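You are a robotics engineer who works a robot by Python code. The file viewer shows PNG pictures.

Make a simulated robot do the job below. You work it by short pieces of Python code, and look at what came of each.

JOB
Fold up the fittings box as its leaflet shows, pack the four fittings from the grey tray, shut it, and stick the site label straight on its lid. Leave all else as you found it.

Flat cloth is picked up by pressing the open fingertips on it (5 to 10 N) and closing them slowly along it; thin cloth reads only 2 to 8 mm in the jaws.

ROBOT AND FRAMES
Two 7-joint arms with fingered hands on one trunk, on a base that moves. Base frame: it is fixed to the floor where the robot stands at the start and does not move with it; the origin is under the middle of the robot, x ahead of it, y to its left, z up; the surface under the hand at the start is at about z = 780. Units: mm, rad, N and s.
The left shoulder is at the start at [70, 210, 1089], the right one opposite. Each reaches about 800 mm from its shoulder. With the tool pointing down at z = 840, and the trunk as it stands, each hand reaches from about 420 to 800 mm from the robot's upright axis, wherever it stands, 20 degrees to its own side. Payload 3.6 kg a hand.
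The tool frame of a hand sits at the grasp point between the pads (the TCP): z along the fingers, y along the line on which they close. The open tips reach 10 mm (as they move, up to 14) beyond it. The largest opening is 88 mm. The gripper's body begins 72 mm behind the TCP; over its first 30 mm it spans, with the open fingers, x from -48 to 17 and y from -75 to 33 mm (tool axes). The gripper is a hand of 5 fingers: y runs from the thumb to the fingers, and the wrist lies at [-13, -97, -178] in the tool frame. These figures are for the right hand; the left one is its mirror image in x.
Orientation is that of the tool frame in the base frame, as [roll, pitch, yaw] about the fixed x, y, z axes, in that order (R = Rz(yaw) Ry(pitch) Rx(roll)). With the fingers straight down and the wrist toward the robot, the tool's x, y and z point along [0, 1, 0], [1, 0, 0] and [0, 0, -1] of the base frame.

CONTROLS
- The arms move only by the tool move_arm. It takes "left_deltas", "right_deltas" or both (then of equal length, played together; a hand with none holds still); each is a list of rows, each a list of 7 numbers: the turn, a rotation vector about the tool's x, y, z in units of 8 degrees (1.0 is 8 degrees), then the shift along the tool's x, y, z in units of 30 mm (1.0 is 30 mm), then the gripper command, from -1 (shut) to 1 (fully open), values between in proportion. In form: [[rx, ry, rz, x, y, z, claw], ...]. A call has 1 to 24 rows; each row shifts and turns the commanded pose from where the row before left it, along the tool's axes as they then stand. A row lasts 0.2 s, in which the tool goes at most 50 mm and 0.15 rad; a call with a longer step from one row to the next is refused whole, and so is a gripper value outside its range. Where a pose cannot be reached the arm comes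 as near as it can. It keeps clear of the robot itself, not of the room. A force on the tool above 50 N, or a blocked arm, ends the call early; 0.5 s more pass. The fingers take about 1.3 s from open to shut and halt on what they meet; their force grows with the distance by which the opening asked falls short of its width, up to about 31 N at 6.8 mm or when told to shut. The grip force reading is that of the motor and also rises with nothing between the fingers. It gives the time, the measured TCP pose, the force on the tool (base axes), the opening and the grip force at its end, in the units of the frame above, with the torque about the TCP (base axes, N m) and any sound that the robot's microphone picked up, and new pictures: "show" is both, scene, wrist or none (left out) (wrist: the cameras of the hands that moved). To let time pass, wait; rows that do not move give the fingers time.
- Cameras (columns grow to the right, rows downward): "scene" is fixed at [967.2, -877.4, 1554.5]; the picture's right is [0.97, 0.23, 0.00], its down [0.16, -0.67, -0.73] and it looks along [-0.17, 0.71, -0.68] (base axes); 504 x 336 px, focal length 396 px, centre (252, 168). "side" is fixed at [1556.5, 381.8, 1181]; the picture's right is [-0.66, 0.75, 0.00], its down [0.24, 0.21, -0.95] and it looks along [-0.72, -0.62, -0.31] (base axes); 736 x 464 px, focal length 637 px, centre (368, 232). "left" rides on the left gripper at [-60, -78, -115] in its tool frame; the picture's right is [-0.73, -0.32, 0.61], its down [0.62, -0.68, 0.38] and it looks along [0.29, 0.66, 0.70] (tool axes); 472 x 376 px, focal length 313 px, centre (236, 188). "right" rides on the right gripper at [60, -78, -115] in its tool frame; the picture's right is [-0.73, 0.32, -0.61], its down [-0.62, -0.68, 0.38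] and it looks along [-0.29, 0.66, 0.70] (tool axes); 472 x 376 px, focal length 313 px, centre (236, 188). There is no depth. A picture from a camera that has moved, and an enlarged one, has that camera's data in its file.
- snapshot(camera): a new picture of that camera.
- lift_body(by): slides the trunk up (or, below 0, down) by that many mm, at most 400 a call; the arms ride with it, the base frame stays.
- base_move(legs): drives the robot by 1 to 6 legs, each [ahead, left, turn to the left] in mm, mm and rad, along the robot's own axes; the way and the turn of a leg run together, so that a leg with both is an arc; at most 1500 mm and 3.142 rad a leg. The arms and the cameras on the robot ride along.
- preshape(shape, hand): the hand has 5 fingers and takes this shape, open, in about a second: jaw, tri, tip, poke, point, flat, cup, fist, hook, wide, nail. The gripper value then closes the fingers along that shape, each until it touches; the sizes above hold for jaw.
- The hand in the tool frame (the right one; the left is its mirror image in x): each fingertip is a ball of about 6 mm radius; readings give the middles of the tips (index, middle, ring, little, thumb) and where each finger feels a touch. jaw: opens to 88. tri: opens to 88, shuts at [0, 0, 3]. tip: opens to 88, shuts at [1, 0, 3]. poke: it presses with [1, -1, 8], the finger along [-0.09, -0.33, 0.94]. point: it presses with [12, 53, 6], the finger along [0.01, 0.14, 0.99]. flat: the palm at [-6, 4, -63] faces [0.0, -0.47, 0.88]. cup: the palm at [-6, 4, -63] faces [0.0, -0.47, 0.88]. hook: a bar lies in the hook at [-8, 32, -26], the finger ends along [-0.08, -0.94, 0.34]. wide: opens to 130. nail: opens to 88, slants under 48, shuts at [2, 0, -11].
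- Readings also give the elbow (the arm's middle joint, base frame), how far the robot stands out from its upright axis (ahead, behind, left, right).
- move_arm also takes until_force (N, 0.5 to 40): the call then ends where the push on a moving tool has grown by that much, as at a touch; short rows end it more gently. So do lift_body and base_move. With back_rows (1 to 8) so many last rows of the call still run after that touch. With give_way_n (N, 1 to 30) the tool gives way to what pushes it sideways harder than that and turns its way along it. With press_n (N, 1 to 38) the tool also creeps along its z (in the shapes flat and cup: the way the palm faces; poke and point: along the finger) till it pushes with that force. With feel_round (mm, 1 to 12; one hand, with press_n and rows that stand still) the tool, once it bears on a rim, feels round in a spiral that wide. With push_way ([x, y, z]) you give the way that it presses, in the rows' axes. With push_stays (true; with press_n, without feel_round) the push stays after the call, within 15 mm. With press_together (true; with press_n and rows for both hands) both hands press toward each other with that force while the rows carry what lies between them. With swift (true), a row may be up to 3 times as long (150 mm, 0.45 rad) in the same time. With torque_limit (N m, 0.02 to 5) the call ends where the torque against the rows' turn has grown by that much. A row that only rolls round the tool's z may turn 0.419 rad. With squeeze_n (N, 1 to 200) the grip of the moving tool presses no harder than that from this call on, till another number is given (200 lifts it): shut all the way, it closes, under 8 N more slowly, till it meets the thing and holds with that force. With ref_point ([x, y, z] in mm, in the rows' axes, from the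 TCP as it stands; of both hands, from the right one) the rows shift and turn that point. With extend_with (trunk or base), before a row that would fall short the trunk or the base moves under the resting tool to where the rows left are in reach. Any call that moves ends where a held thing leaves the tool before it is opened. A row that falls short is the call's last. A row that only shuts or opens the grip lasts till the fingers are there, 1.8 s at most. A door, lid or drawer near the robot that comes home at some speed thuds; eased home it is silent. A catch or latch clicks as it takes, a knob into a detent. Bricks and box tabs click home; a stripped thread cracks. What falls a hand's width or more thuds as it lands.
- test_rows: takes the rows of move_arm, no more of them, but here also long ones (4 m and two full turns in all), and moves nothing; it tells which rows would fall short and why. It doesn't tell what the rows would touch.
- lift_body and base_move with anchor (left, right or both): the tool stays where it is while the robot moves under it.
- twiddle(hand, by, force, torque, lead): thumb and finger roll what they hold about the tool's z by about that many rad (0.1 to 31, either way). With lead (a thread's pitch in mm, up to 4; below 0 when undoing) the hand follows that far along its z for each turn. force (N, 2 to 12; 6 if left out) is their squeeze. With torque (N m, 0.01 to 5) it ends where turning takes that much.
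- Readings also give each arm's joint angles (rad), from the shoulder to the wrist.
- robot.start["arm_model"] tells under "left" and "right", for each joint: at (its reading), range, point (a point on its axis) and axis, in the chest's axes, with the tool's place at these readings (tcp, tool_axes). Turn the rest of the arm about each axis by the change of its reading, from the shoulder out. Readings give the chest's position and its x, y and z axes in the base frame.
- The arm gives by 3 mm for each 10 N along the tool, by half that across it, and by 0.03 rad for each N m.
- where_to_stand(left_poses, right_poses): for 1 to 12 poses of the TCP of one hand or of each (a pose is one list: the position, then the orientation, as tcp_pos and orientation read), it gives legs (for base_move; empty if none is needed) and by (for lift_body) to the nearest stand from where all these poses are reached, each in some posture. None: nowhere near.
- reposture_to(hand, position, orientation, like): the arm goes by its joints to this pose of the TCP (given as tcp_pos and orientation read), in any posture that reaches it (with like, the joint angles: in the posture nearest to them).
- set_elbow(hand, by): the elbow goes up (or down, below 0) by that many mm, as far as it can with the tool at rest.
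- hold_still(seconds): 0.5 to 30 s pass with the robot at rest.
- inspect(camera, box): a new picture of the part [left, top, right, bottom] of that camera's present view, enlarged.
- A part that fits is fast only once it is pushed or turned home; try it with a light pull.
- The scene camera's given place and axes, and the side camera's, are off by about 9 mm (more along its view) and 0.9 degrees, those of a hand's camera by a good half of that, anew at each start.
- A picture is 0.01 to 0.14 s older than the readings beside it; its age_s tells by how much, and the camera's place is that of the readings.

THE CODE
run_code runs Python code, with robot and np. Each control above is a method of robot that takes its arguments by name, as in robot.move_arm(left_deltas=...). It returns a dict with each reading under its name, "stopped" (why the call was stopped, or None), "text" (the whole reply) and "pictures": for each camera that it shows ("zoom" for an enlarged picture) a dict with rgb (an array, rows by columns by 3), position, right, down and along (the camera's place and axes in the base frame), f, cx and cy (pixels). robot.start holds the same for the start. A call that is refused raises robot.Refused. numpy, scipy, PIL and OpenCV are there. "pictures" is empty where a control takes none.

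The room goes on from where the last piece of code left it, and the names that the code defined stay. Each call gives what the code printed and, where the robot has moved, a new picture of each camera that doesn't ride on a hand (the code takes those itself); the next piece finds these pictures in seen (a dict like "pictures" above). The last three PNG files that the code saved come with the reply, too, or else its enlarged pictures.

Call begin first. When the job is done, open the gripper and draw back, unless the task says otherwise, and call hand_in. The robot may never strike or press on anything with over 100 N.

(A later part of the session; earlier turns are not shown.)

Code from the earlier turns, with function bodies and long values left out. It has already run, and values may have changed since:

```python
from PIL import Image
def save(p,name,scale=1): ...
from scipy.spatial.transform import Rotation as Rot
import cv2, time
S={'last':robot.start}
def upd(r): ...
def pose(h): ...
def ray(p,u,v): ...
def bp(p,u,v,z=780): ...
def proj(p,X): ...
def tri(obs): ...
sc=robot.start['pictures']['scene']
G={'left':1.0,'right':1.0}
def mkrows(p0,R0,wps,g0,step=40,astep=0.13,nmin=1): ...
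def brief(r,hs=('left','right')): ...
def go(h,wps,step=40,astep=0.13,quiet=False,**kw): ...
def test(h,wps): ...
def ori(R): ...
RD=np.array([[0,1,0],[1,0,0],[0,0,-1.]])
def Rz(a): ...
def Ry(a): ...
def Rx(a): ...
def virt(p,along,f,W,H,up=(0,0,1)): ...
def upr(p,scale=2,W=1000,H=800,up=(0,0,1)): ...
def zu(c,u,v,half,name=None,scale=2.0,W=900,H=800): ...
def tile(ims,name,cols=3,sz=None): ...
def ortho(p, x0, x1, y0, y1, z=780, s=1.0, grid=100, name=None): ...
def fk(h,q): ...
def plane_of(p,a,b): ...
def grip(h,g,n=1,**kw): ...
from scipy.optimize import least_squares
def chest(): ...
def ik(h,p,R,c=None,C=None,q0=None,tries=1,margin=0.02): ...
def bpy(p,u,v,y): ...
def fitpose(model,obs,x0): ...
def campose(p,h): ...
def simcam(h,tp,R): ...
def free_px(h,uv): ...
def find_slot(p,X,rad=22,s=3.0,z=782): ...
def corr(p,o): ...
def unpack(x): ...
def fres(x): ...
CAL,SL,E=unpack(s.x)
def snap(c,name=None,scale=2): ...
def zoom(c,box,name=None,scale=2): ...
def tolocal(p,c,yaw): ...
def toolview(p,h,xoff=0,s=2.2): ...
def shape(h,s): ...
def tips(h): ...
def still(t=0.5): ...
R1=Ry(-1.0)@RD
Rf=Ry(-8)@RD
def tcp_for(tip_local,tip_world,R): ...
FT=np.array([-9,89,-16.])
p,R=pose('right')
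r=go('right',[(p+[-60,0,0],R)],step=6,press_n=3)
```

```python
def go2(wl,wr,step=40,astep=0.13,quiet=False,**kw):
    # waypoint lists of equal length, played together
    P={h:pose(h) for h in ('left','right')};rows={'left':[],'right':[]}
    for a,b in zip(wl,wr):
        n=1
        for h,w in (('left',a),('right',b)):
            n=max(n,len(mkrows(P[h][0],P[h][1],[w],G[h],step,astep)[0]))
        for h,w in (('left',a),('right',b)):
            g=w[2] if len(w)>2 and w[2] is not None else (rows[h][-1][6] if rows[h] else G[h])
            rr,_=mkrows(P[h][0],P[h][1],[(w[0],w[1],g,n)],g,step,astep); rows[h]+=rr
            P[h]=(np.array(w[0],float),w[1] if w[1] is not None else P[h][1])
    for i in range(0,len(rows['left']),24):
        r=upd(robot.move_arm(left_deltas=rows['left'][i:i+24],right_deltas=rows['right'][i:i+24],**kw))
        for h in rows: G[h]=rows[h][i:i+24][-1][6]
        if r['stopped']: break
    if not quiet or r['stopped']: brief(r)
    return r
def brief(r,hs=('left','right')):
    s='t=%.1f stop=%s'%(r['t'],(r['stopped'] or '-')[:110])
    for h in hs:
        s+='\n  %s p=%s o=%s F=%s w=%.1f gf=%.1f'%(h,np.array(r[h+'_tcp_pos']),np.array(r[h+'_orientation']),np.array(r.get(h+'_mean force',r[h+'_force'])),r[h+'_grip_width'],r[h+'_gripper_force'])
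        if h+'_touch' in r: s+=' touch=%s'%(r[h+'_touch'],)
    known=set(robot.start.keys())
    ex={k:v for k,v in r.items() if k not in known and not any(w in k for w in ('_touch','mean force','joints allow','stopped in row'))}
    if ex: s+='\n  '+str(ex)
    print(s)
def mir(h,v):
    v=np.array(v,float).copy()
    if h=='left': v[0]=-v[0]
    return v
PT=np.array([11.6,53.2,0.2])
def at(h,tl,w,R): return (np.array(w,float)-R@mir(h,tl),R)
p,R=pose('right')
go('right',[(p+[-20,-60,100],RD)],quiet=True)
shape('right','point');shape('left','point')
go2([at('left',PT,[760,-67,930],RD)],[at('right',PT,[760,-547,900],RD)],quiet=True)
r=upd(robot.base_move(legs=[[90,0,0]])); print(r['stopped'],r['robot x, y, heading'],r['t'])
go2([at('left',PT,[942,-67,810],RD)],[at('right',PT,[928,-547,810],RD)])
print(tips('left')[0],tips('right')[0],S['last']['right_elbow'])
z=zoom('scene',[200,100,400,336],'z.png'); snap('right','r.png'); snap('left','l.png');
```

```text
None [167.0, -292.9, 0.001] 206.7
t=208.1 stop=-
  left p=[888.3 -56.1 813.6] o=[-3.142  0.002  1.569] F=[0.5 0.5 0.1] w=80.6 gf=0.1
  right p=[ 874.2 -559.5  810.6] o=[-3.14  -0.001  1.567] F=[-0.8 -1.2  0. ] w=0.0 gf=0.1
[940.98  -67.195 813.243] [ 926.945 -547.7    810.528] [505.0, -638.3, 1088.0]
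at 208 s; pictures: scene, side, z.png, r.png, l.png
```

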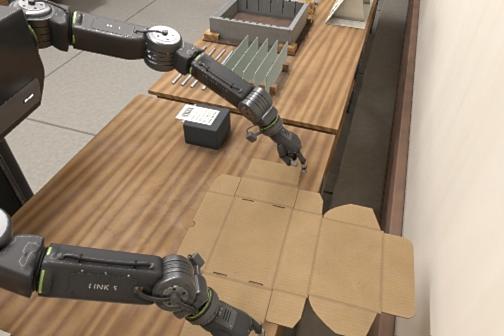

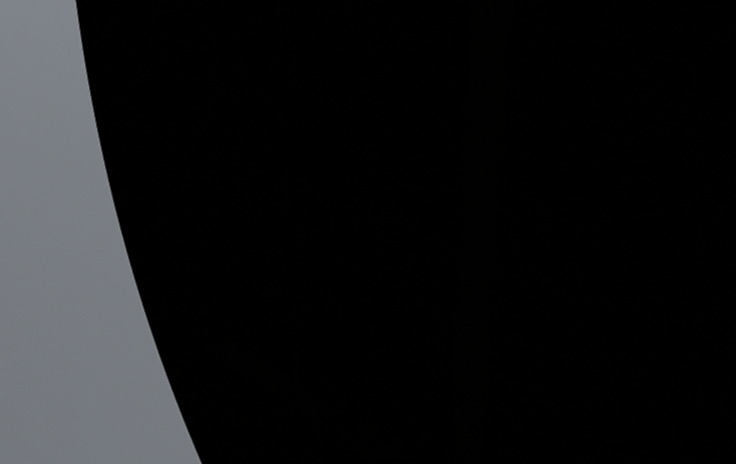

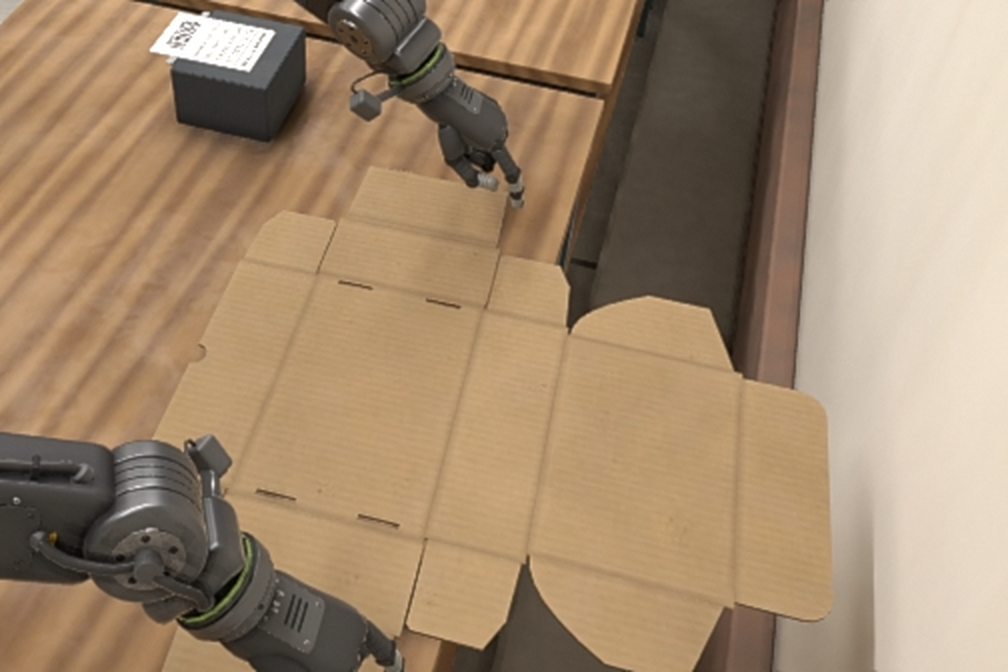

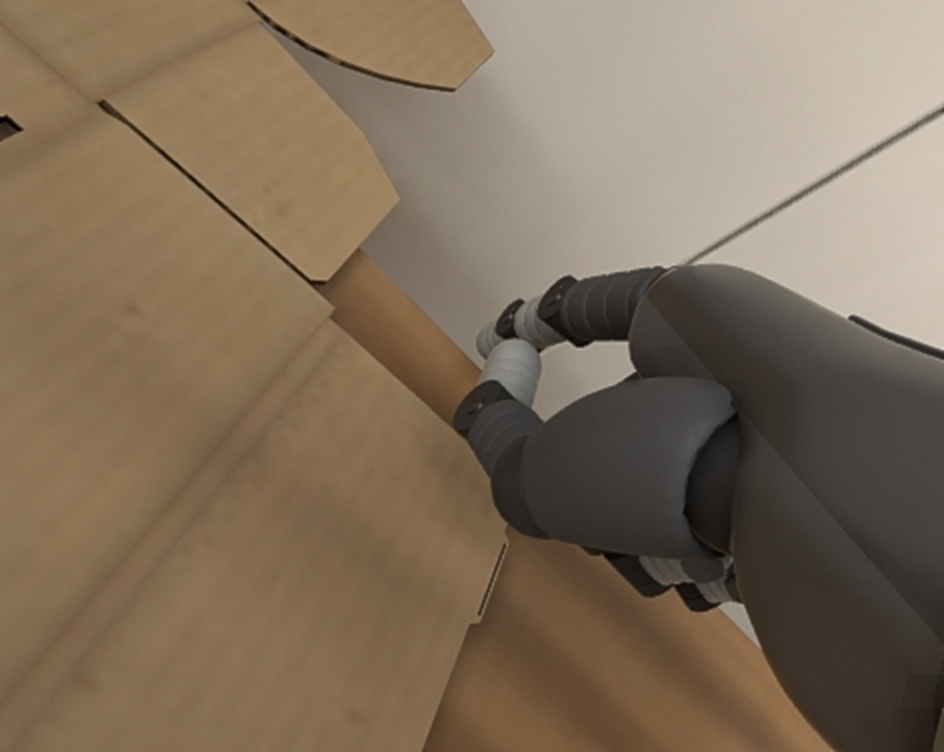

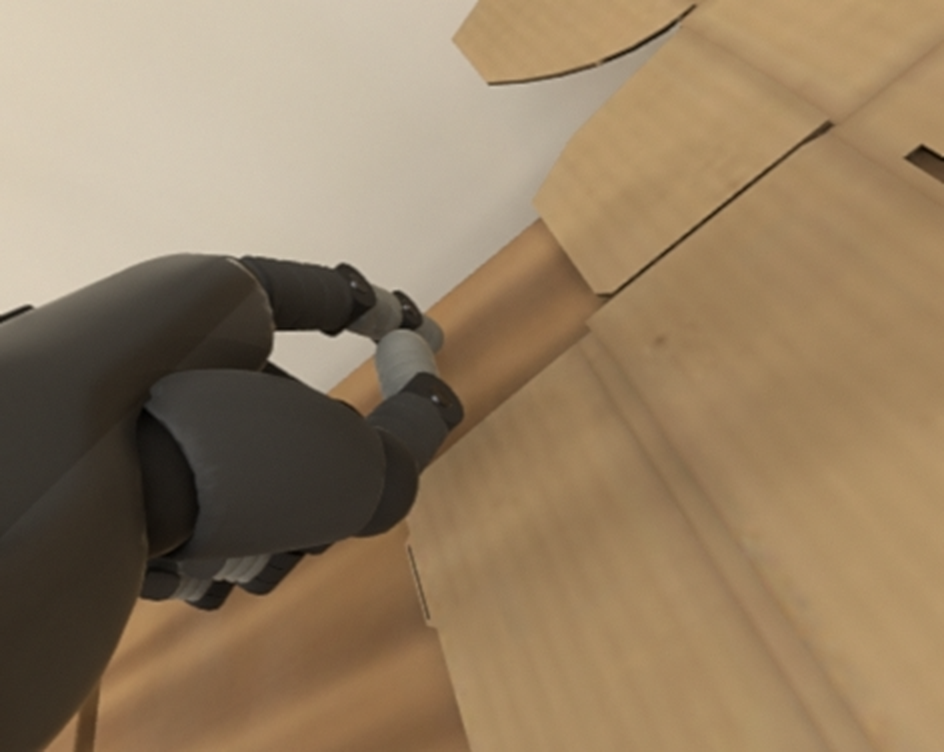

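```python
def segd(a,b,c,d):
    t=np.linspace(0,1,25)[:,None];A=a+(b-a)*t;B=c+(d-c)*t
    return np.linalg.norm(A[:,None]-B[None],axis=2).min()
STOP=[np.array([383,-645,1042.]),np.array([352,-1065,1042.])]
def armpts(h):
    c,C=chest();return fk(h,S['last'][h+'_joint angles'])[2]@C.T+c
def standclear():
    P=armpts('right');tp=pose('right')[0]
    return min(segd(a,b,*STOP) for a,b in [(P[1],P[3]),(P[3],P[5]),(P[5],tp)])
print(standclear())
r=upd(robot.lift_body(by=40,anchor='both')); print(r['stopped'],r['right_elbow'],r['chest position'])
r=upd(robot.set_elbow(hand='right',by=100)); print(r['stopped'],r['right_elbow'],standclear())
go2([at('left',PT,[942,-67,791],RD)],[at('right',PT,[926,-547,791],RD)],quiet=True)
pl_,pr_=pose('left')[0],pose('right')[0]
r=go2([(pl_,RD,None,4),(pl_+[-80,0,0],RD)],[(pr_,RD,None,4),(pr_+[-80,0,0],RD)],step=6,press_n=2)
print(tips('left')[0],tips('right')[0],S['last']['right_elbow'],standclear())
snap('right','r.png'); snap('left','l.png');
```

```text
92.57413702981461
None [509.4, -615.3, 1105.9] [173.2, -292.0, 1195.3]
None [525.5, -593.7, 1137.8] 150.40480046638038
t=216.3 stop=-
  left p=[808.7 -56.2 787.1] o=[ 3.133 -0.004  1.574] F=[1.2 0.  5.5] w=80.6 gf=0.0 touch=[[-13.5, 55.4, 3.5], None, None, None, None]
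  right p=[ 792.4 -557.1  787.3] o=[3.131 0.001 1.567] F=[ 1.9 -2.2  3.8] w=0.0 gf=0.1 touch=[[12.9, 55.0, 4.7], None, None, None, None]
[861.922 -66.836 788.714] [ 845.142 -545.3    787.846] [499.7, -661.4, 1169.8] 144.78043519390866
at 216 s; pictures: scene, side, r.png, l.png
```

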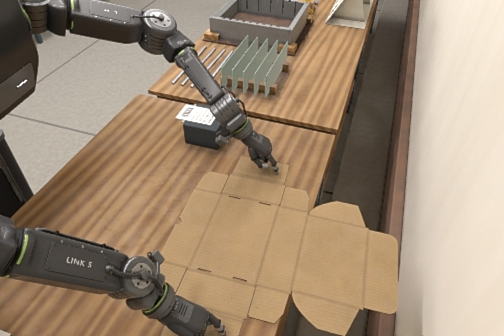

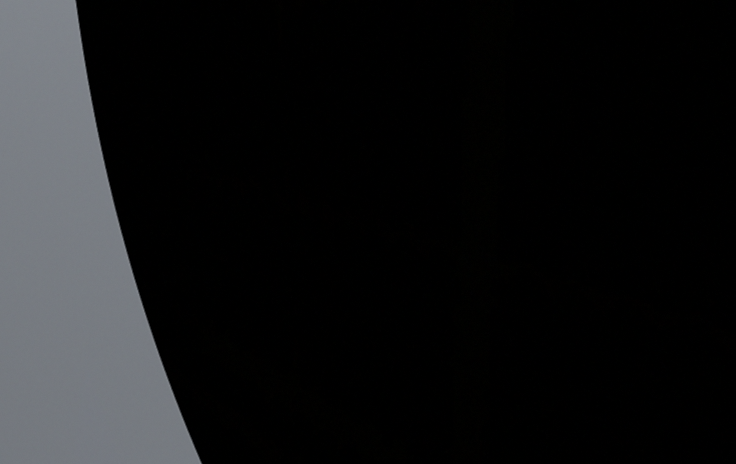

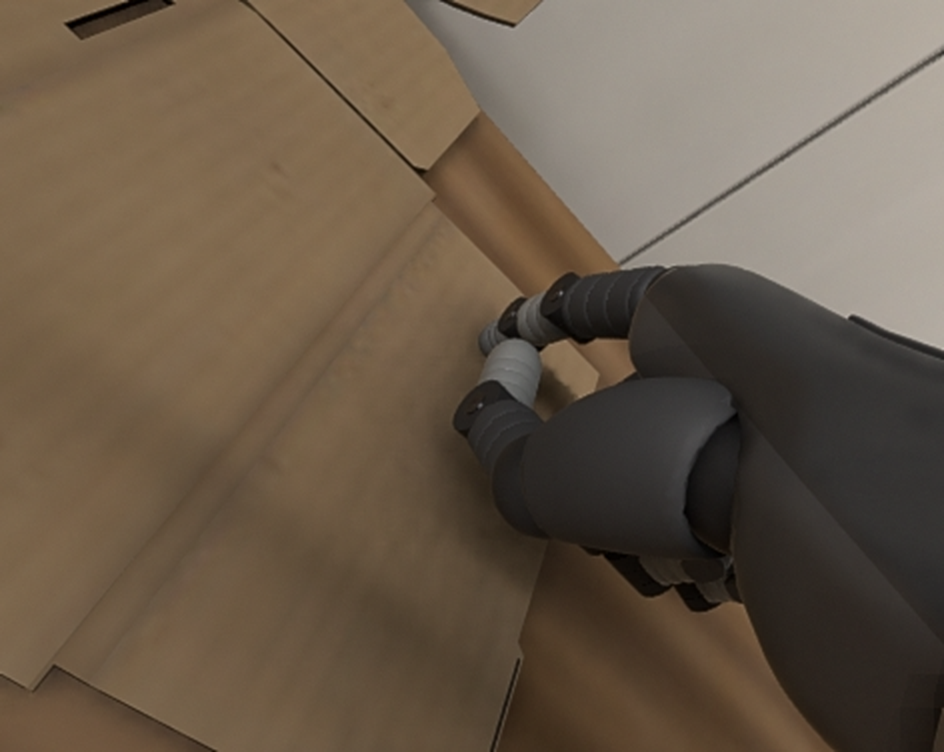

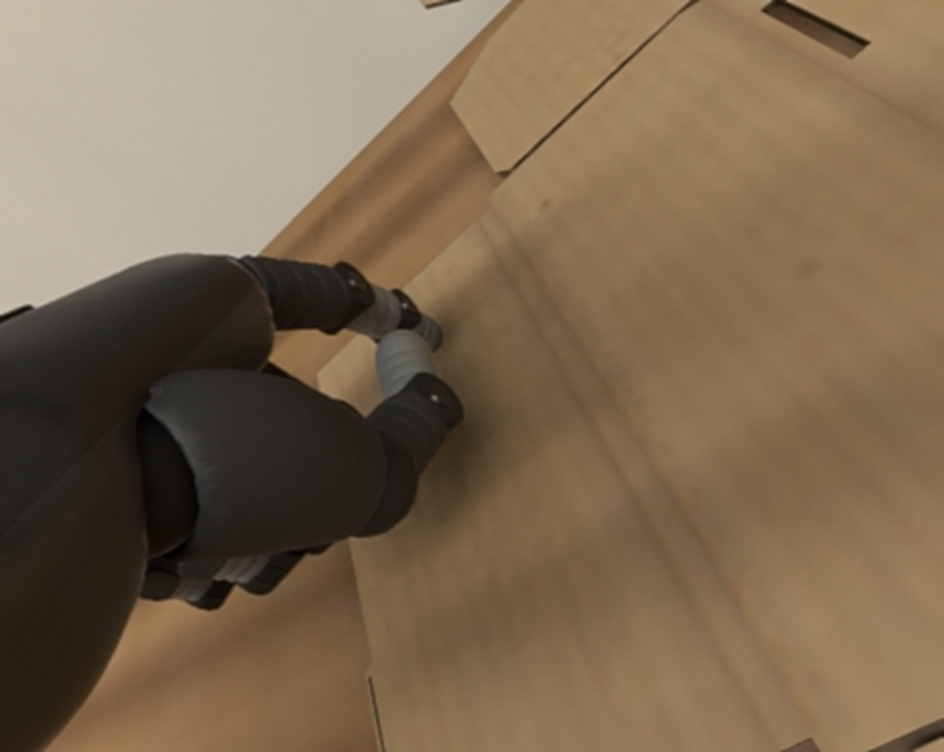

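```python
pl_,pr_=pose('left')[0],pose('right')[0]
go2([(pl_+[0,0,40],RD),(np.array([720,-60,1020]),RD)],[(pr_+[0,0,40],RD),(np.array([700,-600,1020]),RD)],quiet=True)
print(standclear())
# panels: name -> (parent, hinge point (X,Y), hinge axis, polygon) in flat coordinates
def my(P): return [(x,-y) for x,y in P]
PAN={}
PAN['base']=(None,None,None,[(-79,-123),(-79,123),(79,123),(79,-123)])
PAN['F']=('base',(-79,0),(0,1,0),[(-79,-120),(-156,-120),(-156,-10),(-146,0),(-156,10),(-156,120),(-79,120)])
PAN['B']=('base',(79,0),(0,-1,0),[(79,-120),(156.5,-120),(156.5,120),(79,120)])
PAN['lid']=('B',(156.5,0),(0,-1,0),[(156.5,-112),(310.5,-112),(310.5,112),(156.5,112)])
PAN['tuck']=('lid',(310.5,0),(0,-1,0),[(310.5,-108),(362,-108),(376,-102),(382,-88),(382,88),(376,102),(362,108),(310.5,108)])
for s_,sg in (('L',1),('R',-1)):
    m=(lambda P:P) if sg>0 else my
    PAN['eF'+s_]=('F',(0,120*sg),(sg,0,0),m([(-82,120),(-82,191),(-85,194),(-139,194),(-151,169),(-155,120)]))
    PAN['eB'+s_]=('B',(0,120*sg),(sg,0,0),m([(82,120),(82,191),(85,194),(139,194),(151,169),(155,120)]))
    PAN['d'+s_]=('lid',(0,112*sg),(sg,0,0),m([(160,112),(162,125),(175,145),(198,164),(224,180.5),(280,180.5),(304,112)]))
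    PAN['S'+s_]=('base',(0,123*sg),(sg,0,0),m([(-80,123),(-80,201),(80,201),(80,123)]))
    PAN['s'+s_]=('S'+s_,(0,201*sg),(sg,0,0),m([(-76,201),(-76,207),(76,207),(76,201)]))
    PAN['I'+s_]=('s'+s_,(0,207*sg),(sg,0,0),m([(-76,207),(-73,283),(-57,283),(-56,286),(-28,286),(-27,283),(27,283),(28,286),(56,286),(57,283),(73,283),(76,207)]))
BX=dict(x=805,y=-304,z=781.5,yaw=-2,pitch=0,roll=0)
def frames(B):
    T={}
    for k,(par,hp,ax,poly) in PAN.items():
        if par is None: T[k]=(Rz(B['yaw'])@Ry(B.get('pitch',0))@Rx(B.get('roll',0)),np.array([B['x'],B['y'],B['z']],float))
        else:
            Rp,tp=T[par];Rl=Rot.from_rotvec(np.array(ax)*np.radians(B.get(k,0))).as_matrix();h=np.array([hp[0],hp[1],0.])
            T[k]=(Rp@Rl,Rp@(h-Rl@h)+tp)
    return T
def W(B,k,X,Y,Z=0):
    R,t=frames(B)[k];return R@np.array([X,Y,Z],float)+t
def overlay(p,B,name=None,scale=2,pts=()):
    img=cv2.resize(p['rgb'],None,fx=scale,fy=scale,interpolation=cv2.INTER_CUBIC);ov=img.copy();T=frames(B)
    polys=[(k,PAN[k][3]) for k in PAN]+[('base',[(a-16,b-2),(a+16,b-2),(a+16,b+2),(a-16,b+2)]) for a in (-42,42) for b in (-116.5,116.5)]
    for k,poly in polys:
        R,t=T[k];X=[R@np.array([x,y,0.])+t for x,y in poly]
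        for a,b in zip(X,X[1:]+X[:1]):
            da,db=[(v-p['position'])@p['along'] for v in (a,b)]
            if da<15 and db<15: continue
            if da<15: a=a+(b-a)*(15-da)/(db-da)
            if db<15: b=b+(a-b)*(15-db)/(da-db)
            cv2.line(ov,tuple(int(v) for v in proj(p,a)*scale*4),tuple(int(v) for v in proj(p,b)*scale*4),(0,90,255),1,cv2.LINE_AA,2)
    for X in pts: cv2.circle(ov,tuple(int(v) for v in proj(p,X)*scale),4,(255,0,0),1,cv2.LINE_AA)
    img=cv2.addWeighted(img,0.35,ov,0.65,0)
    if name: Image.fromarray(img).save(name)
    return img
def fitB(B,obs,keys,prior=None):
    # obs: (cam,panel,(X,Y),(u,v))
    def f(x):
        b=dict(B);b.update(zip(keys,x));T=frames(b);r=[]
        for p,k,XY,uv in obs:
            Xw=T[k][0]@np.array([XY[0],XY[1],XY[2] if len(XY)>2 else 0.])+T[k][1]
            r.append((proj(p,Xw)-uv)*((Xw-p['position'])@p['along'])/p['f'])
        r.append((x-x0)*0.01)
        return np.concatenate(r)
    x0=np.array([B.get(k,0) for k in keys],float)
    s=least_squares(f,x0);b=dict(B);b.update(zip(keys,[round(float(v),1) for v in s.x]));print({k:b[k] for k in keys},'res mm',np.round(s.fun[:-len(keys)],1));return b
z=zoom('scene',[130,150,410,336]); overlay(z,BX,'z.png');
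```

```text
192.80216893111034
at 219 s; pictures: scene, side, z.png
```

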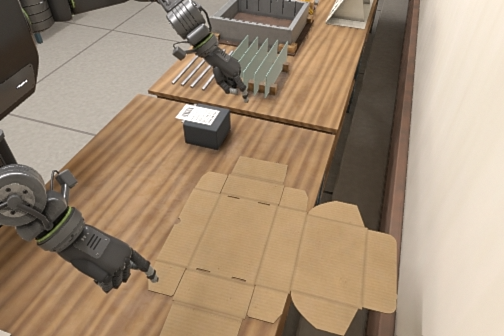

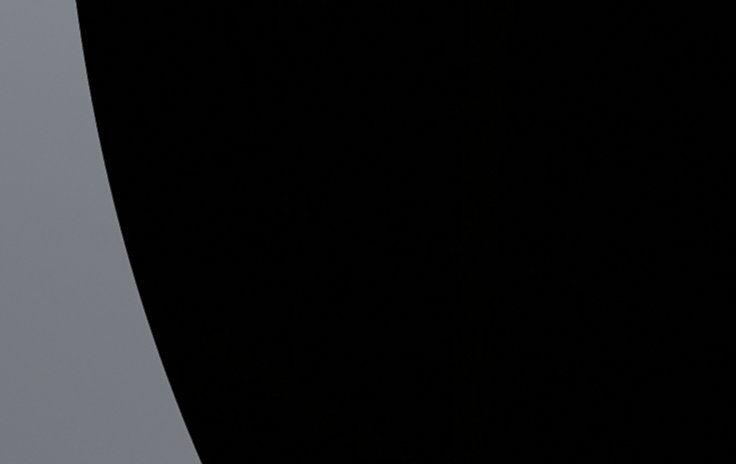

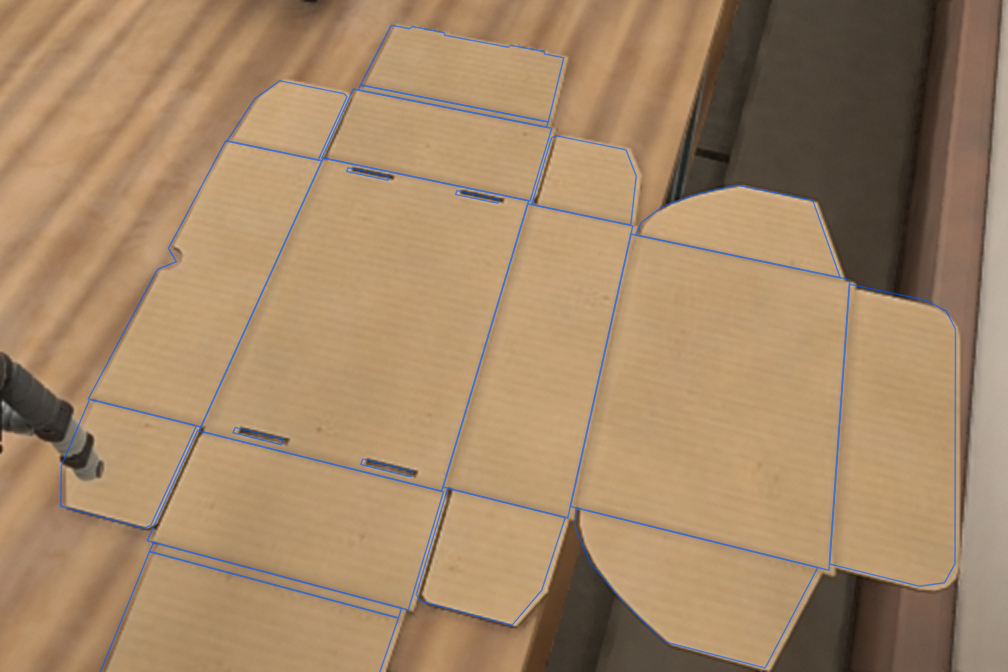

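```python
BX.update(x=807,y=-304)
r=upd(robot.base_move(legs=[[-50,0,0]])); print(r['robot x, y, heading'])
shape('right','nail'); grip('right',0.1)
RL=Rz(-55)@RD
hp=W(BX,'base',10,95)
print(ik('left',*at('left',PT,hp+[0,0,6],RL))[:2])
go('left',[at('left',PT,hp+[0,0,120],RL),at('left',PT,hp+[0,0,14],RL)],quiet=True)
r=go('left',[at('left',PT,hp+[0,0,-4],RL)],step=2,until_force=5)
print(tips('left')[0])
NT=np.array([0.9,-31.6,-11.4])
Rn=Rz(-2)@Ry(-8)@RD
e=W(BX,'base',-156-16,-45)
go('right',[at('right',NT,e+[0,0,100],Rn),at('right',NT,e+[0,0,16],Rn)],quiet=True)
r=go('right',[at('right',NT,e+[0,0,-2],Rn)],step=1.5,until_force=2.5)
print(tips('right'),standclear())
snap('right','r.png'); snap('left','l.png');
```

```text
[118.8, -295.1, 0.003]
(np.float64(7.569239726294403), array([ 1.177,  0.11 , -1.549,  0.195,  2.173, -0.822, -1.233]))
t=229.3 stop=-
  left p=[ 796.2 -160.6  793.9] o=[ 3.139 -0.003  0.611] F=[ 0.  -0.1  0.5] w=80.6 gf=0.0
  {'left hand out of reach, approached as far as the arm can': 'row 10 (row 10: the arm is stretched; short by 3.0 mm and 0.0 rad)'}
[ 815.982 -208.888  793.697]
t=235.2 stop=stopped in row 9 (right hand): the force on the tool changed by as much as was asked; the commanded pose now l
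  right p=[ 667.9 -346.1  781.3] o=[3.006 0.001 1.536] F=[-0.1  0.6 -0.1] w=48.6 gf=0.0
[[ 696.039 -346.065  795.632]
 [ 658.992 -353.356  820.296]
 [ 654.464 -365.999  827.321]
 [ 652.16  -376.921  831.813]
 [ 635.192 -345.055  788.139]] 118.71609563586921
at 235 s; pictures: scene, side, r.png, l.png
```

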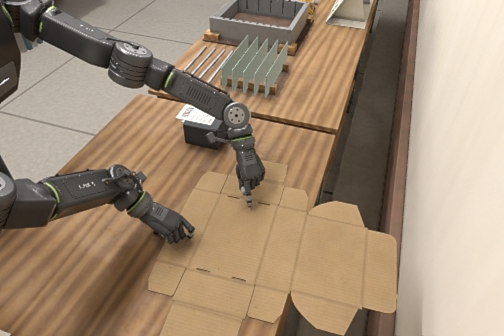

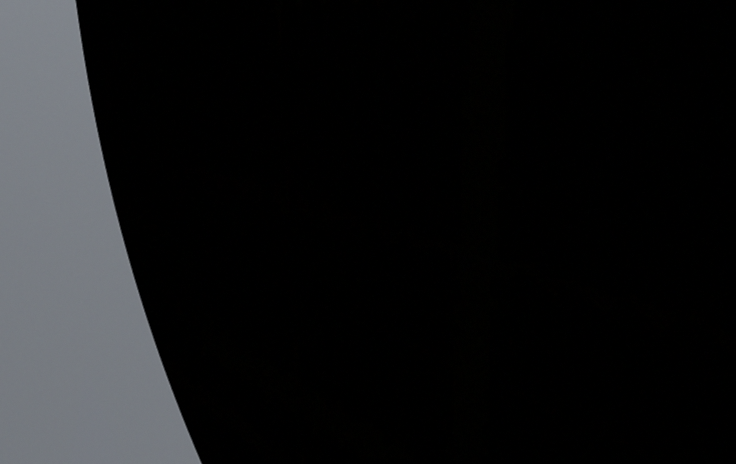

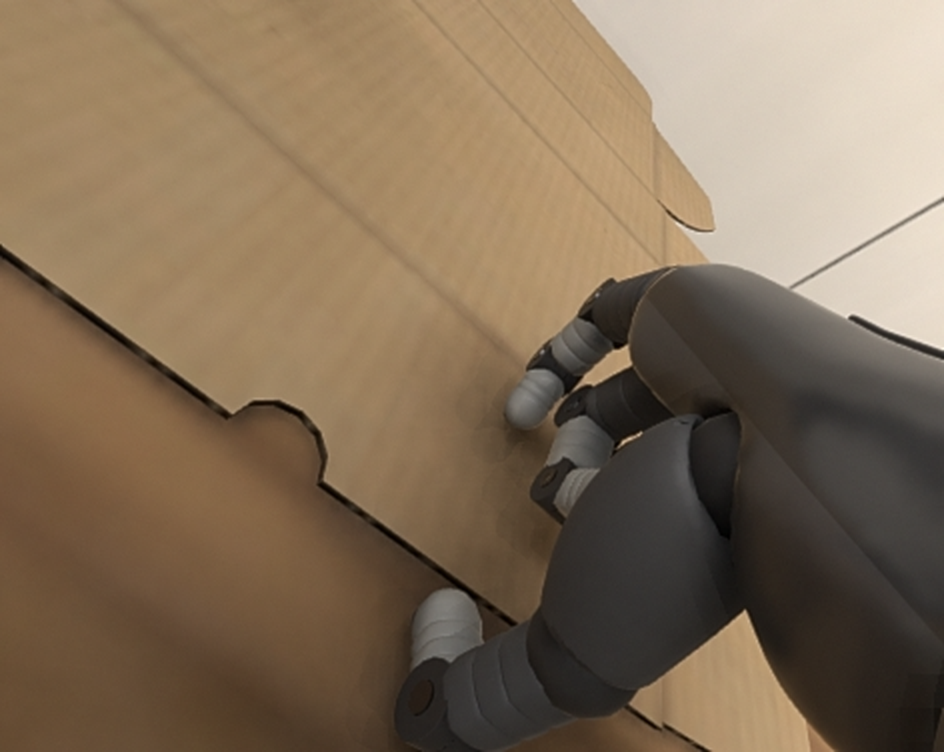

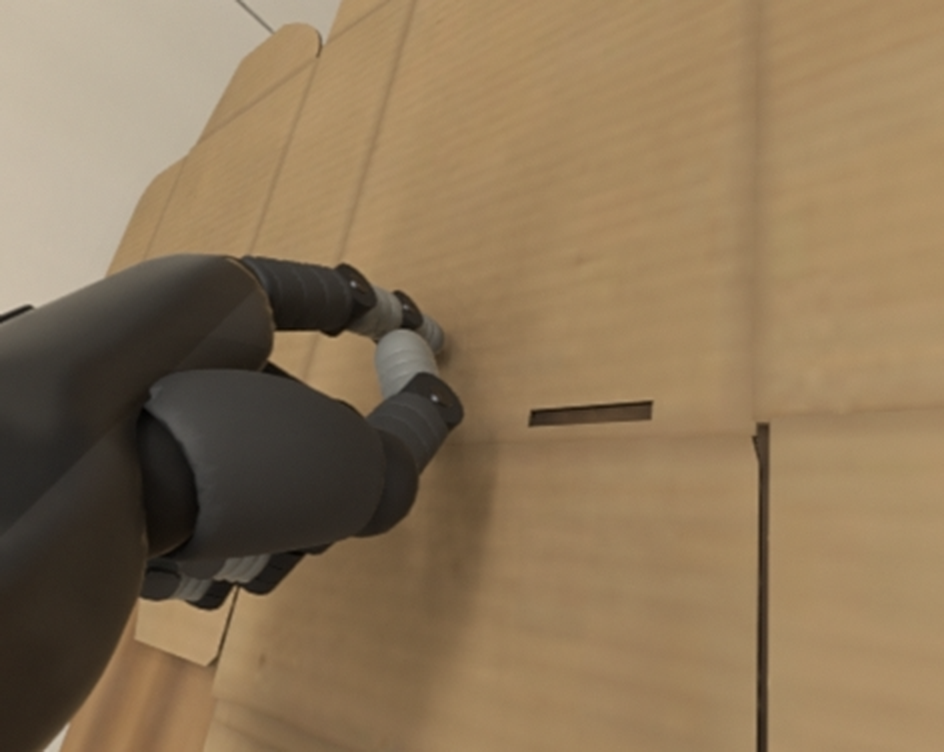

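```python
r=upd(robot.lift_body(by=-25,anchor='both')); print(r['stopped'],r['chest position'],standclear())
r=go('left',[at('left',PT,hp+[0,0,-4],RL)],step=2,until_force=5); print(tips('left')[0])
p,R=pose('right')
r=go('right',[(p,R,None,3),(p+[22,-0.7,0],R)],step=2,press_n=2)
print(tips('right')[4])
snap('right','r.png'); snap('left','l.png');
```

```text
None [123.5, -291.8, 1185.0] 115.0735831185133
t=239.6 stop=stopped in row 8 (left hand): the force on the tool changed by as much as was asked; the commanded pose now li
  left p=[ 796.7 -160.   786.8] o=[3.124 0.003 0.615] F=[0.4 0.8 3.5] w=0.1 gf=0.0 touch=[[-12.0, 54.6, 4.3], None, None, None, None]
[ 818.07  -209.659  787.864]
t=243.0 stop=-
  right p=[ 687.3 -346.6  780.5] o=[3.007 0.002 1.535] F=[-2.2 -1.8  0.3] w=48.0 gf=0.0 touch=[None, None, None, None, [-1.8, -27.5, -3.8]]
[ 656.094 -344.567  787.769]
at 243 s; pictures: scene, side, r.png, l.png
```

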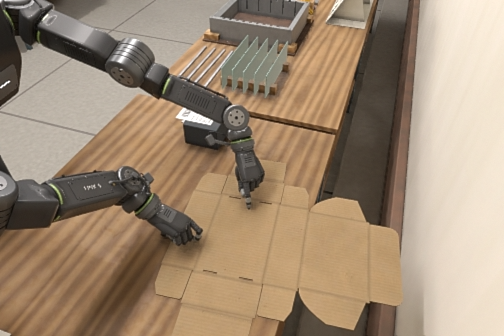

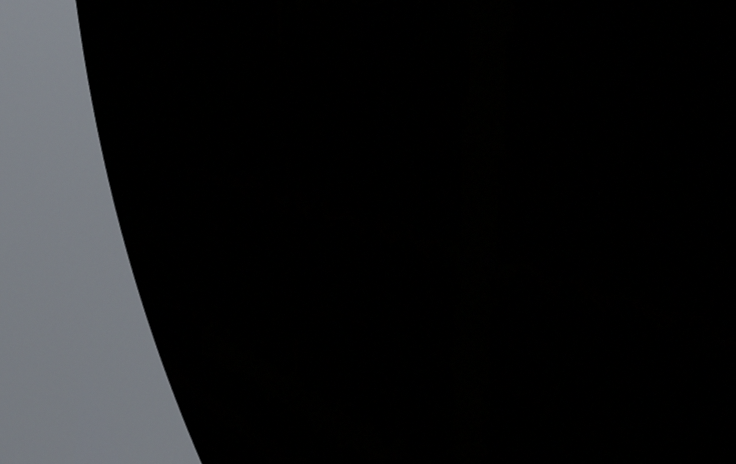

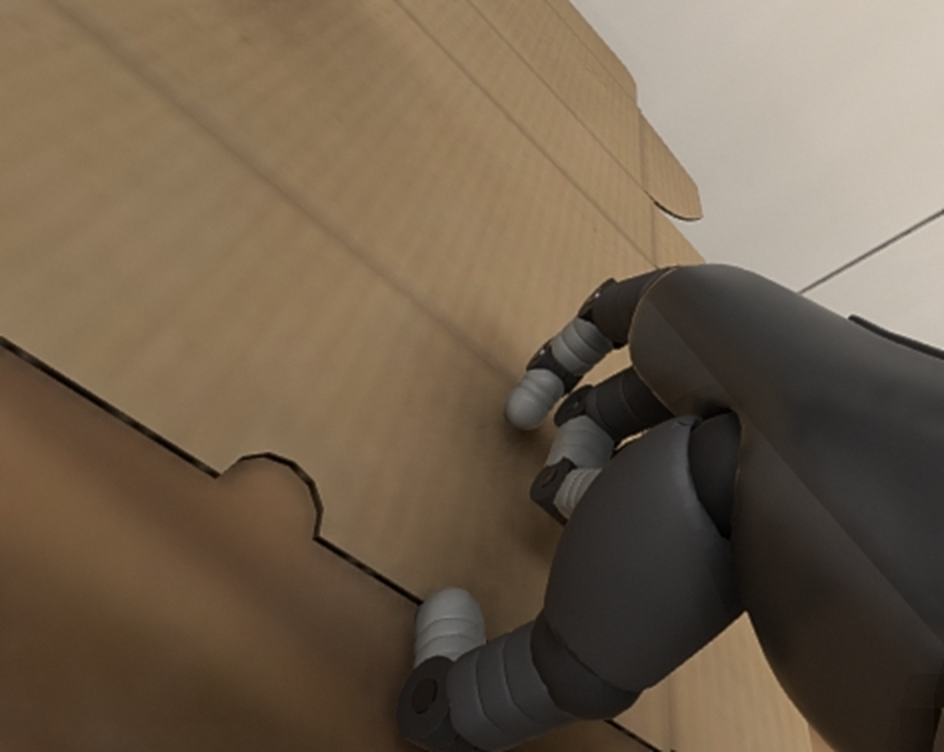

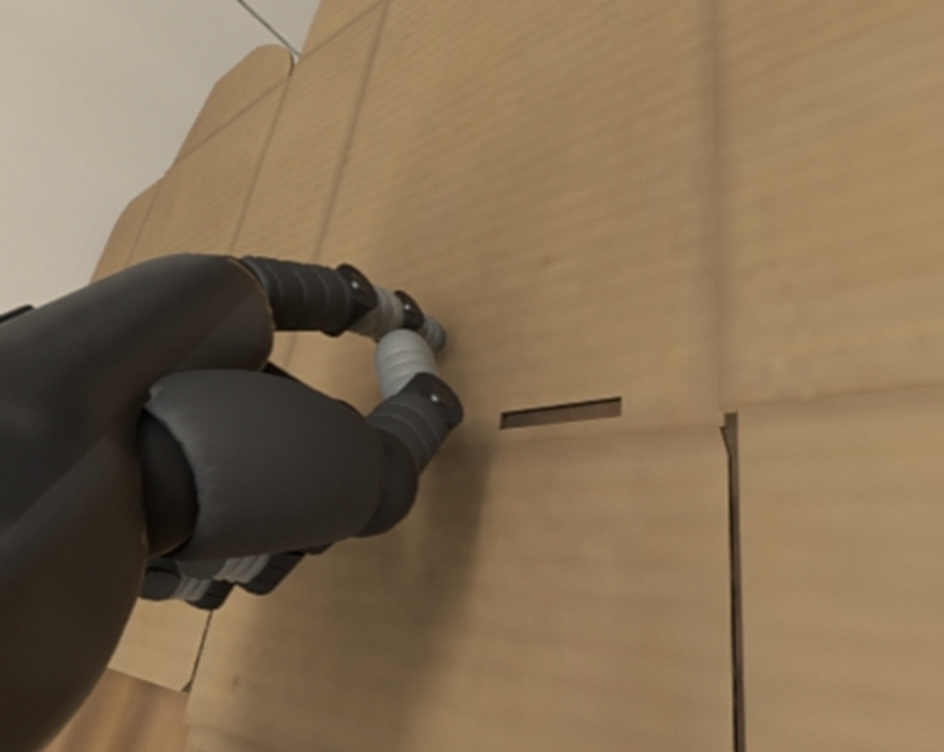

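```python
p,R=pose('left')
r=go('left',[(p,R,None,5)],press_n=8,push_stays=True)
p,R=pose('right')
r=go('right',[(p+[1.5,0,0],R),(p+[4,0,5],R),(p+[8,0,14],R)],step=1.5)
print(tips('right')[4])
snap('right','r.png'); zoom('scene',[140,180,290,300],'z.png');
```

```text
t=244.1 stop=-
  left p=[ 796.3 -160.7  787. ] o=[3.125 0.    0.617] F=[0.54 1.26 6.86] w=0.0 gf=0.0 touch=[[-12.3, 54.1, 3.7], None, None, None, None]
  {'left_still pressing with': 8}
t=247.1 stop=-
  right p=[ 697.3 -345.5  794.4] o=[3.004 0.003 1.534] F=[ 0.2 -0.5  0.6] w=48.2 gf=0.1
  {'left_still pressing with': 8}
[ 665.219 -344.299  800.959]
at 247 s; pictures: scene, side, r.png, z.png
```

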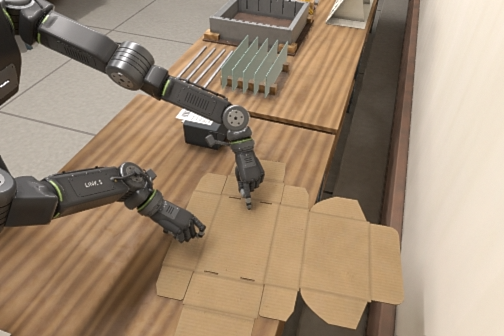

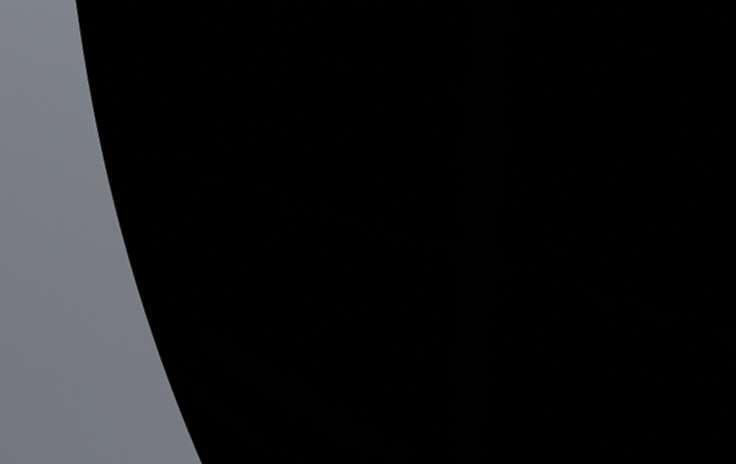

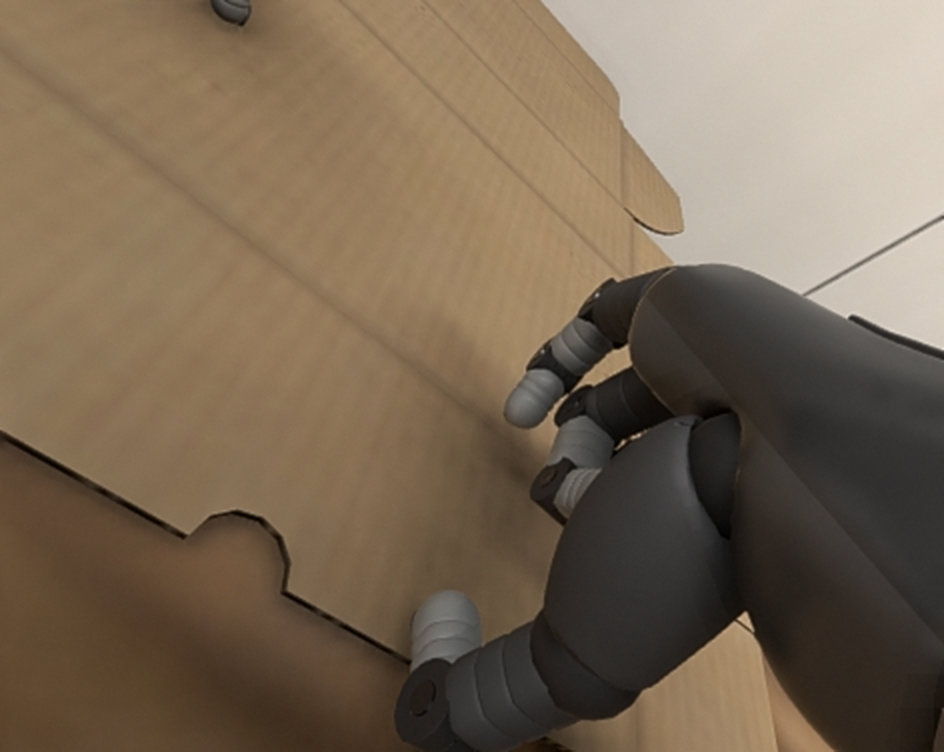

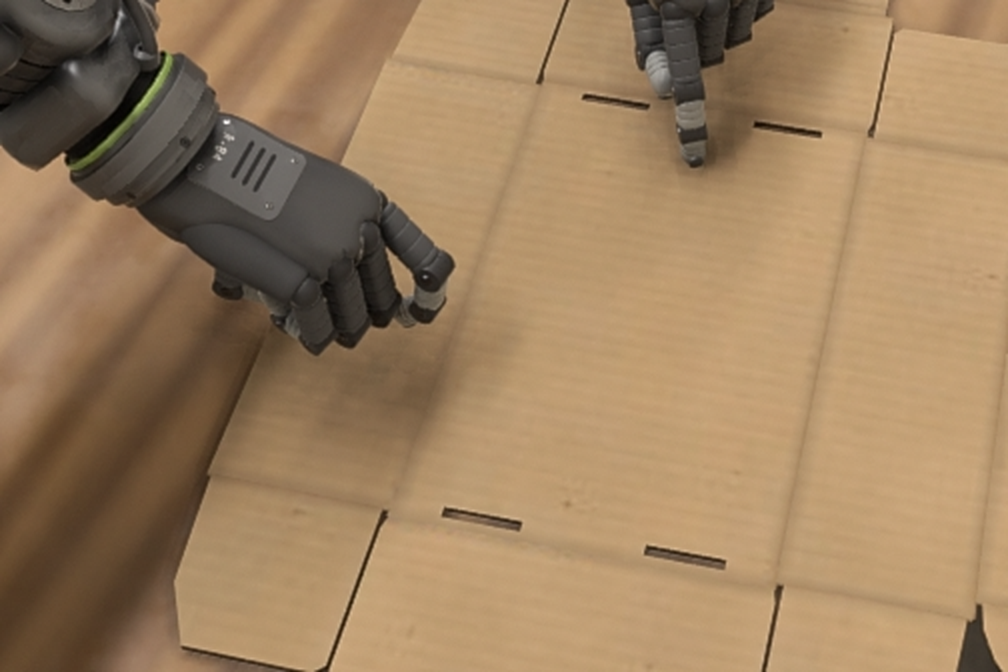

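```python
def findflat(B):
    c=W(B,'base',0,0);u,v=proj(corr(sc,CAL['scene']),c)
    z=zoom('scene',[u-75,v-60,u+75,v+60]); zl=tolocal(z,c,B['yaw']); return z,zl
p,R=pose('right')
go('right',[(p+[-30,0,15],R)],quiet=True)
r=grip('right',-0.3); NT2=np.array(r['right_fingertips'][4]); print(r['right_fingertips'])
z=zoom('scene',[140,180,290,300])
BX=fitB(BX,[(z,'base',(-42,-116.5),(482/2,519/2)),(z,'base',(42,-116.5),(685/2,557/2)),(z,'base',(-42,116.5),(615/2,101/2)),(z,'base',(42,116.5),(788/2,128/2))],['x','y','yaw'])
Rn=Rz(BX['yaw'])@Ry(-6)@RD
e=W(BX,'base',-156-16,70)
go('right',[at('right',NT2,e+[0,0,30],Rn),at('right',NT2,e+[0,0,12],Rn)],quiet=True)
p,R=pose('left')
r=go('left',[(p,R,None,5)],press_n=14,push_stays=True)
r=go('right',[at('right',NT2,e+[0,0,-2],Rn)],step=1.5,until_force=2.5); print(tips('right')[[0,4]])
p,R=pose('right')
r=go('right',[(p,R,None,3),(p+[24,0,0],R)],step=2,press_n=3)
print(tips('right')[4])
snap('right','r.png');
```

```text
[[0.8, 20.6, -11.1], [-7.4, -3.6, -39.3], [-21.0, -5.9, -46.3], [-31.4, -7.7, -52.0], [1.4, -21.6, -10.6]]
{'x': 819.9, 'y': -301.7, 'yaw': 1.6} res mm [-0.2 -0.5  0.4 -0.3 -0.1  0.3 -0.   0.6]
t=251.6 stop=-
  left p=[ 795.9 -161.7  785.1] o=[3.121 0.    0.616] F=[ 0.72  1.53 11.02] w=0.1 gf=0.1 touch=[[-13.0, 55.6, 3.8], None, None, None, None]
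  {'left_still pressing with': 14, 'left hand out of reach, approached as far as the arm can': 'row 4 (row 4: the arm is stretched; short by 0.0 mm and 0.0 rad)'}
t=253.8 stop=stopped in row 9 (right hand): the force on the tool changed by as much as was asked; the commanded pose now l
  right p=[ 668.2 -237.3  777.5] o=[ 3.037 -0.001  1.599] F=[-0.7 -0.3  1.9] w=30.6 gf=0.2 touch=[None, None, None, None, [0.8, -22.6, -5.3]]
  {'left_still pressing with': 14}
[[ 689.02  -235.724  789.544]
 [ 645.581 -236.546  785.788]]
t=257.4 stop=-
  right p=[ 688.4 -237.3  779. ] o=[ 3.037 -0.003  1.603] F=[-9.3 -0.7  0.4] w=32.4 gf=0.0 touch=[None, None, None, None, [-2.3, -19.9, -4.9]]
  {'left_still pressing with': 14}
[ 663.098 -237.145  789.018]
at 257 s; pictures: scene, side, r.png
```

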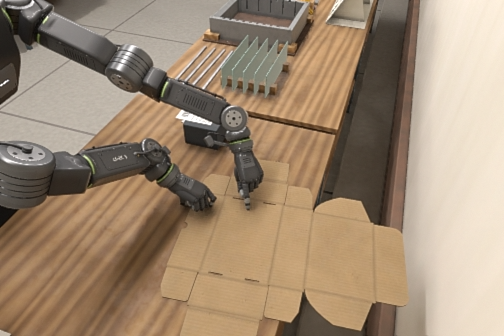

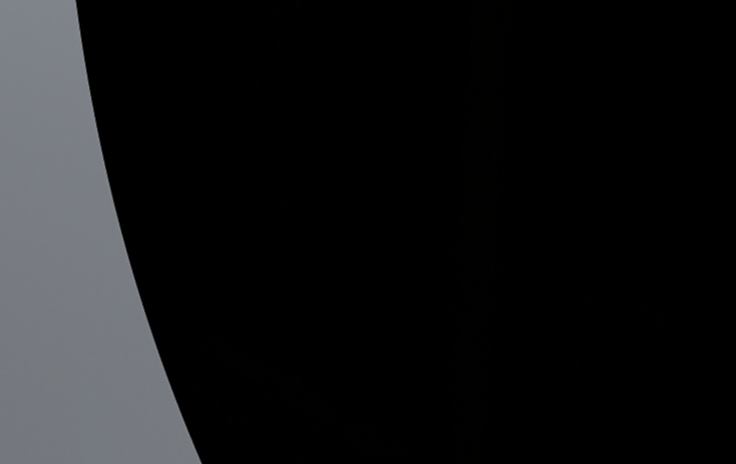

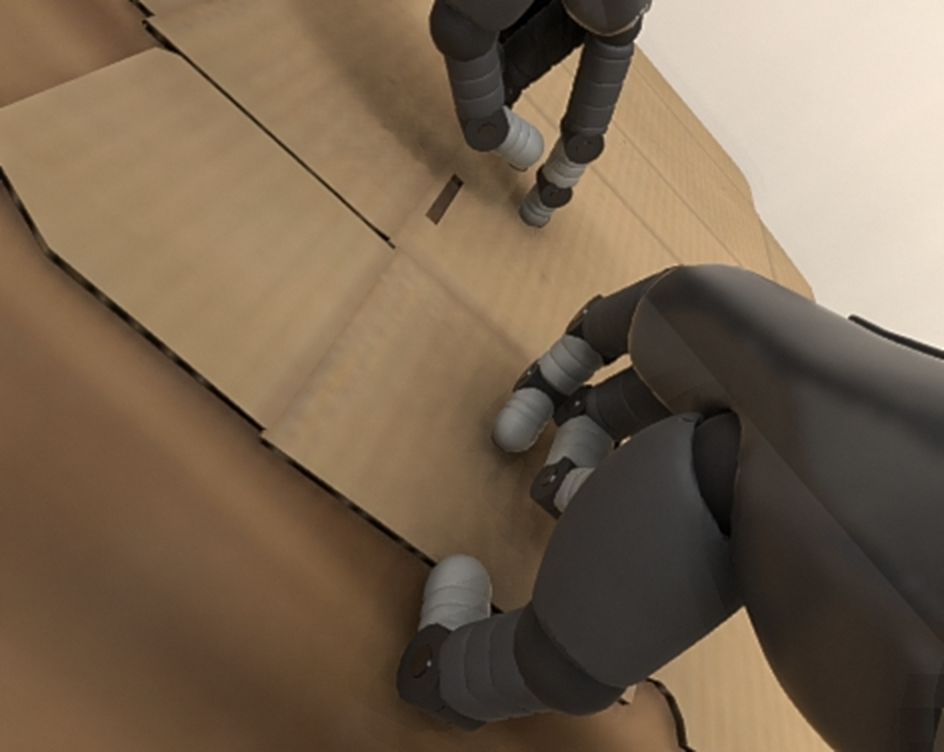

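```python
r=upd(robot.move_arm(right_deltas=mkrows(*pose('right'),[(pose('right')[0]+[1.0,0,6],None)],G['right'],step=1.2)[0])); brief(r,('right',))
print(tips('right')[4])
snap('right','r.png');
```

```text
t=259.2 stop=-
  right p=[ 690.  -236.7  784.2] o=[ 3.035 -0.001  1.601] F=[-8.6  1.1 -0.9] w=31.7 gf=0.0 touch=[None, None, None, None, [-2.1, -19.6, -4.1]]
  {'left_still pressing with': 14}
[ 665.67  -236.643  792.461]
at 259 s; pictures: scene, side, r.png
```

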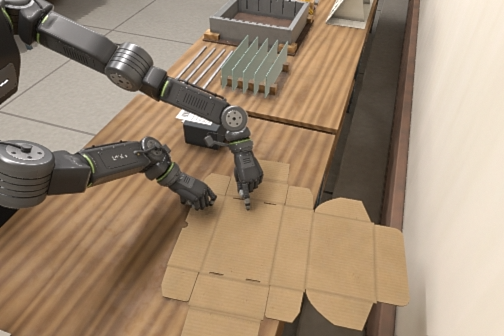

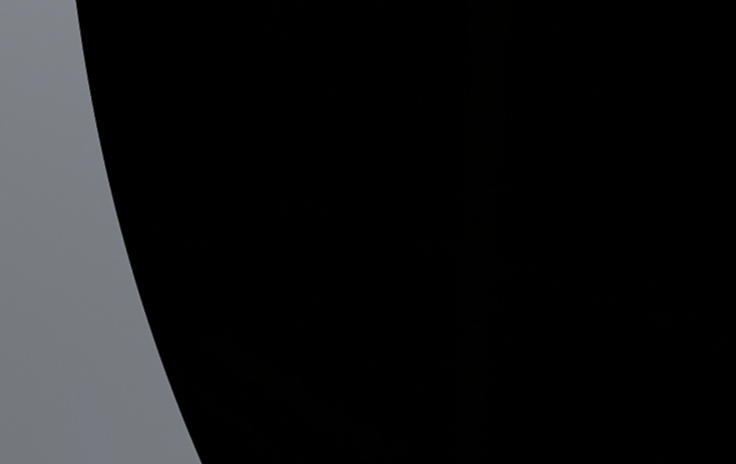

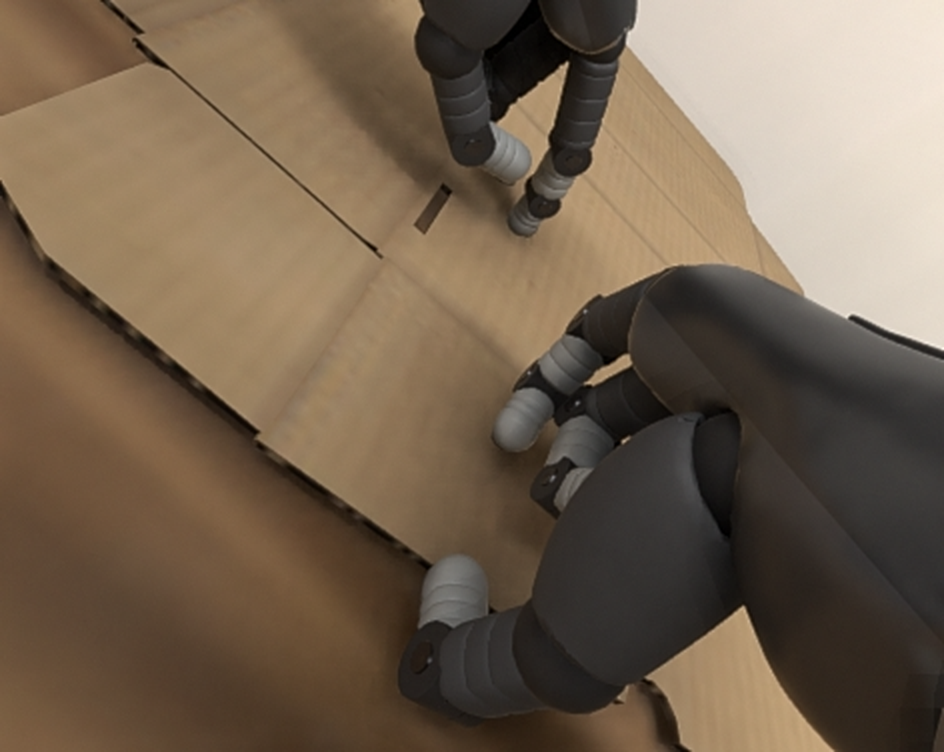

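```python
p,R=pose('right'); NC=np.array([-2.1,-19.6,-4.1]); c0=p+R@NC; print(c0)
ex=Rz(1.6)@np.array([1.,0,0]); th0=np.arcsin((c0[2]-781.3)/77); H=c0+ex*77*np.cos(th0); H[2]=781.3
def arcp(th,rr=77): return H-ex*rr*np.cos(np.radians(th))+np.array([0,0,rr*np.sin(np.radians(th))])
for a,b in ((6,21),(24,45)):
    r=go('right',[(arcp(t,76.8)-R@NC,R) for t in np.arange(a,b+0.1,3)])
snap('right','r.png'); zoom('scene',[140,180,290,300],'z.png');
```

```text
[ 670.148 -239.403  786.189]
t=261.7 stop=-
  right p=[ 699.6 -238.   808.1] o=[ 3.035 -0.001  1.601] F=[-0.4 -0.5  0.8] w=30.5 gf=0.0
  {'left_still pressing with': 14}
t=263.7 stop=-
  right p=[ 711.2 -234.2  834.1] o=[ 3.035 -0.003  1.602] F=[-1.4 -0.3 -0.8] w=30.5 gf=0.0
  {'left_still pressing with': 14}
at 264 s; pictures: scene, side, r.png, z.png
```

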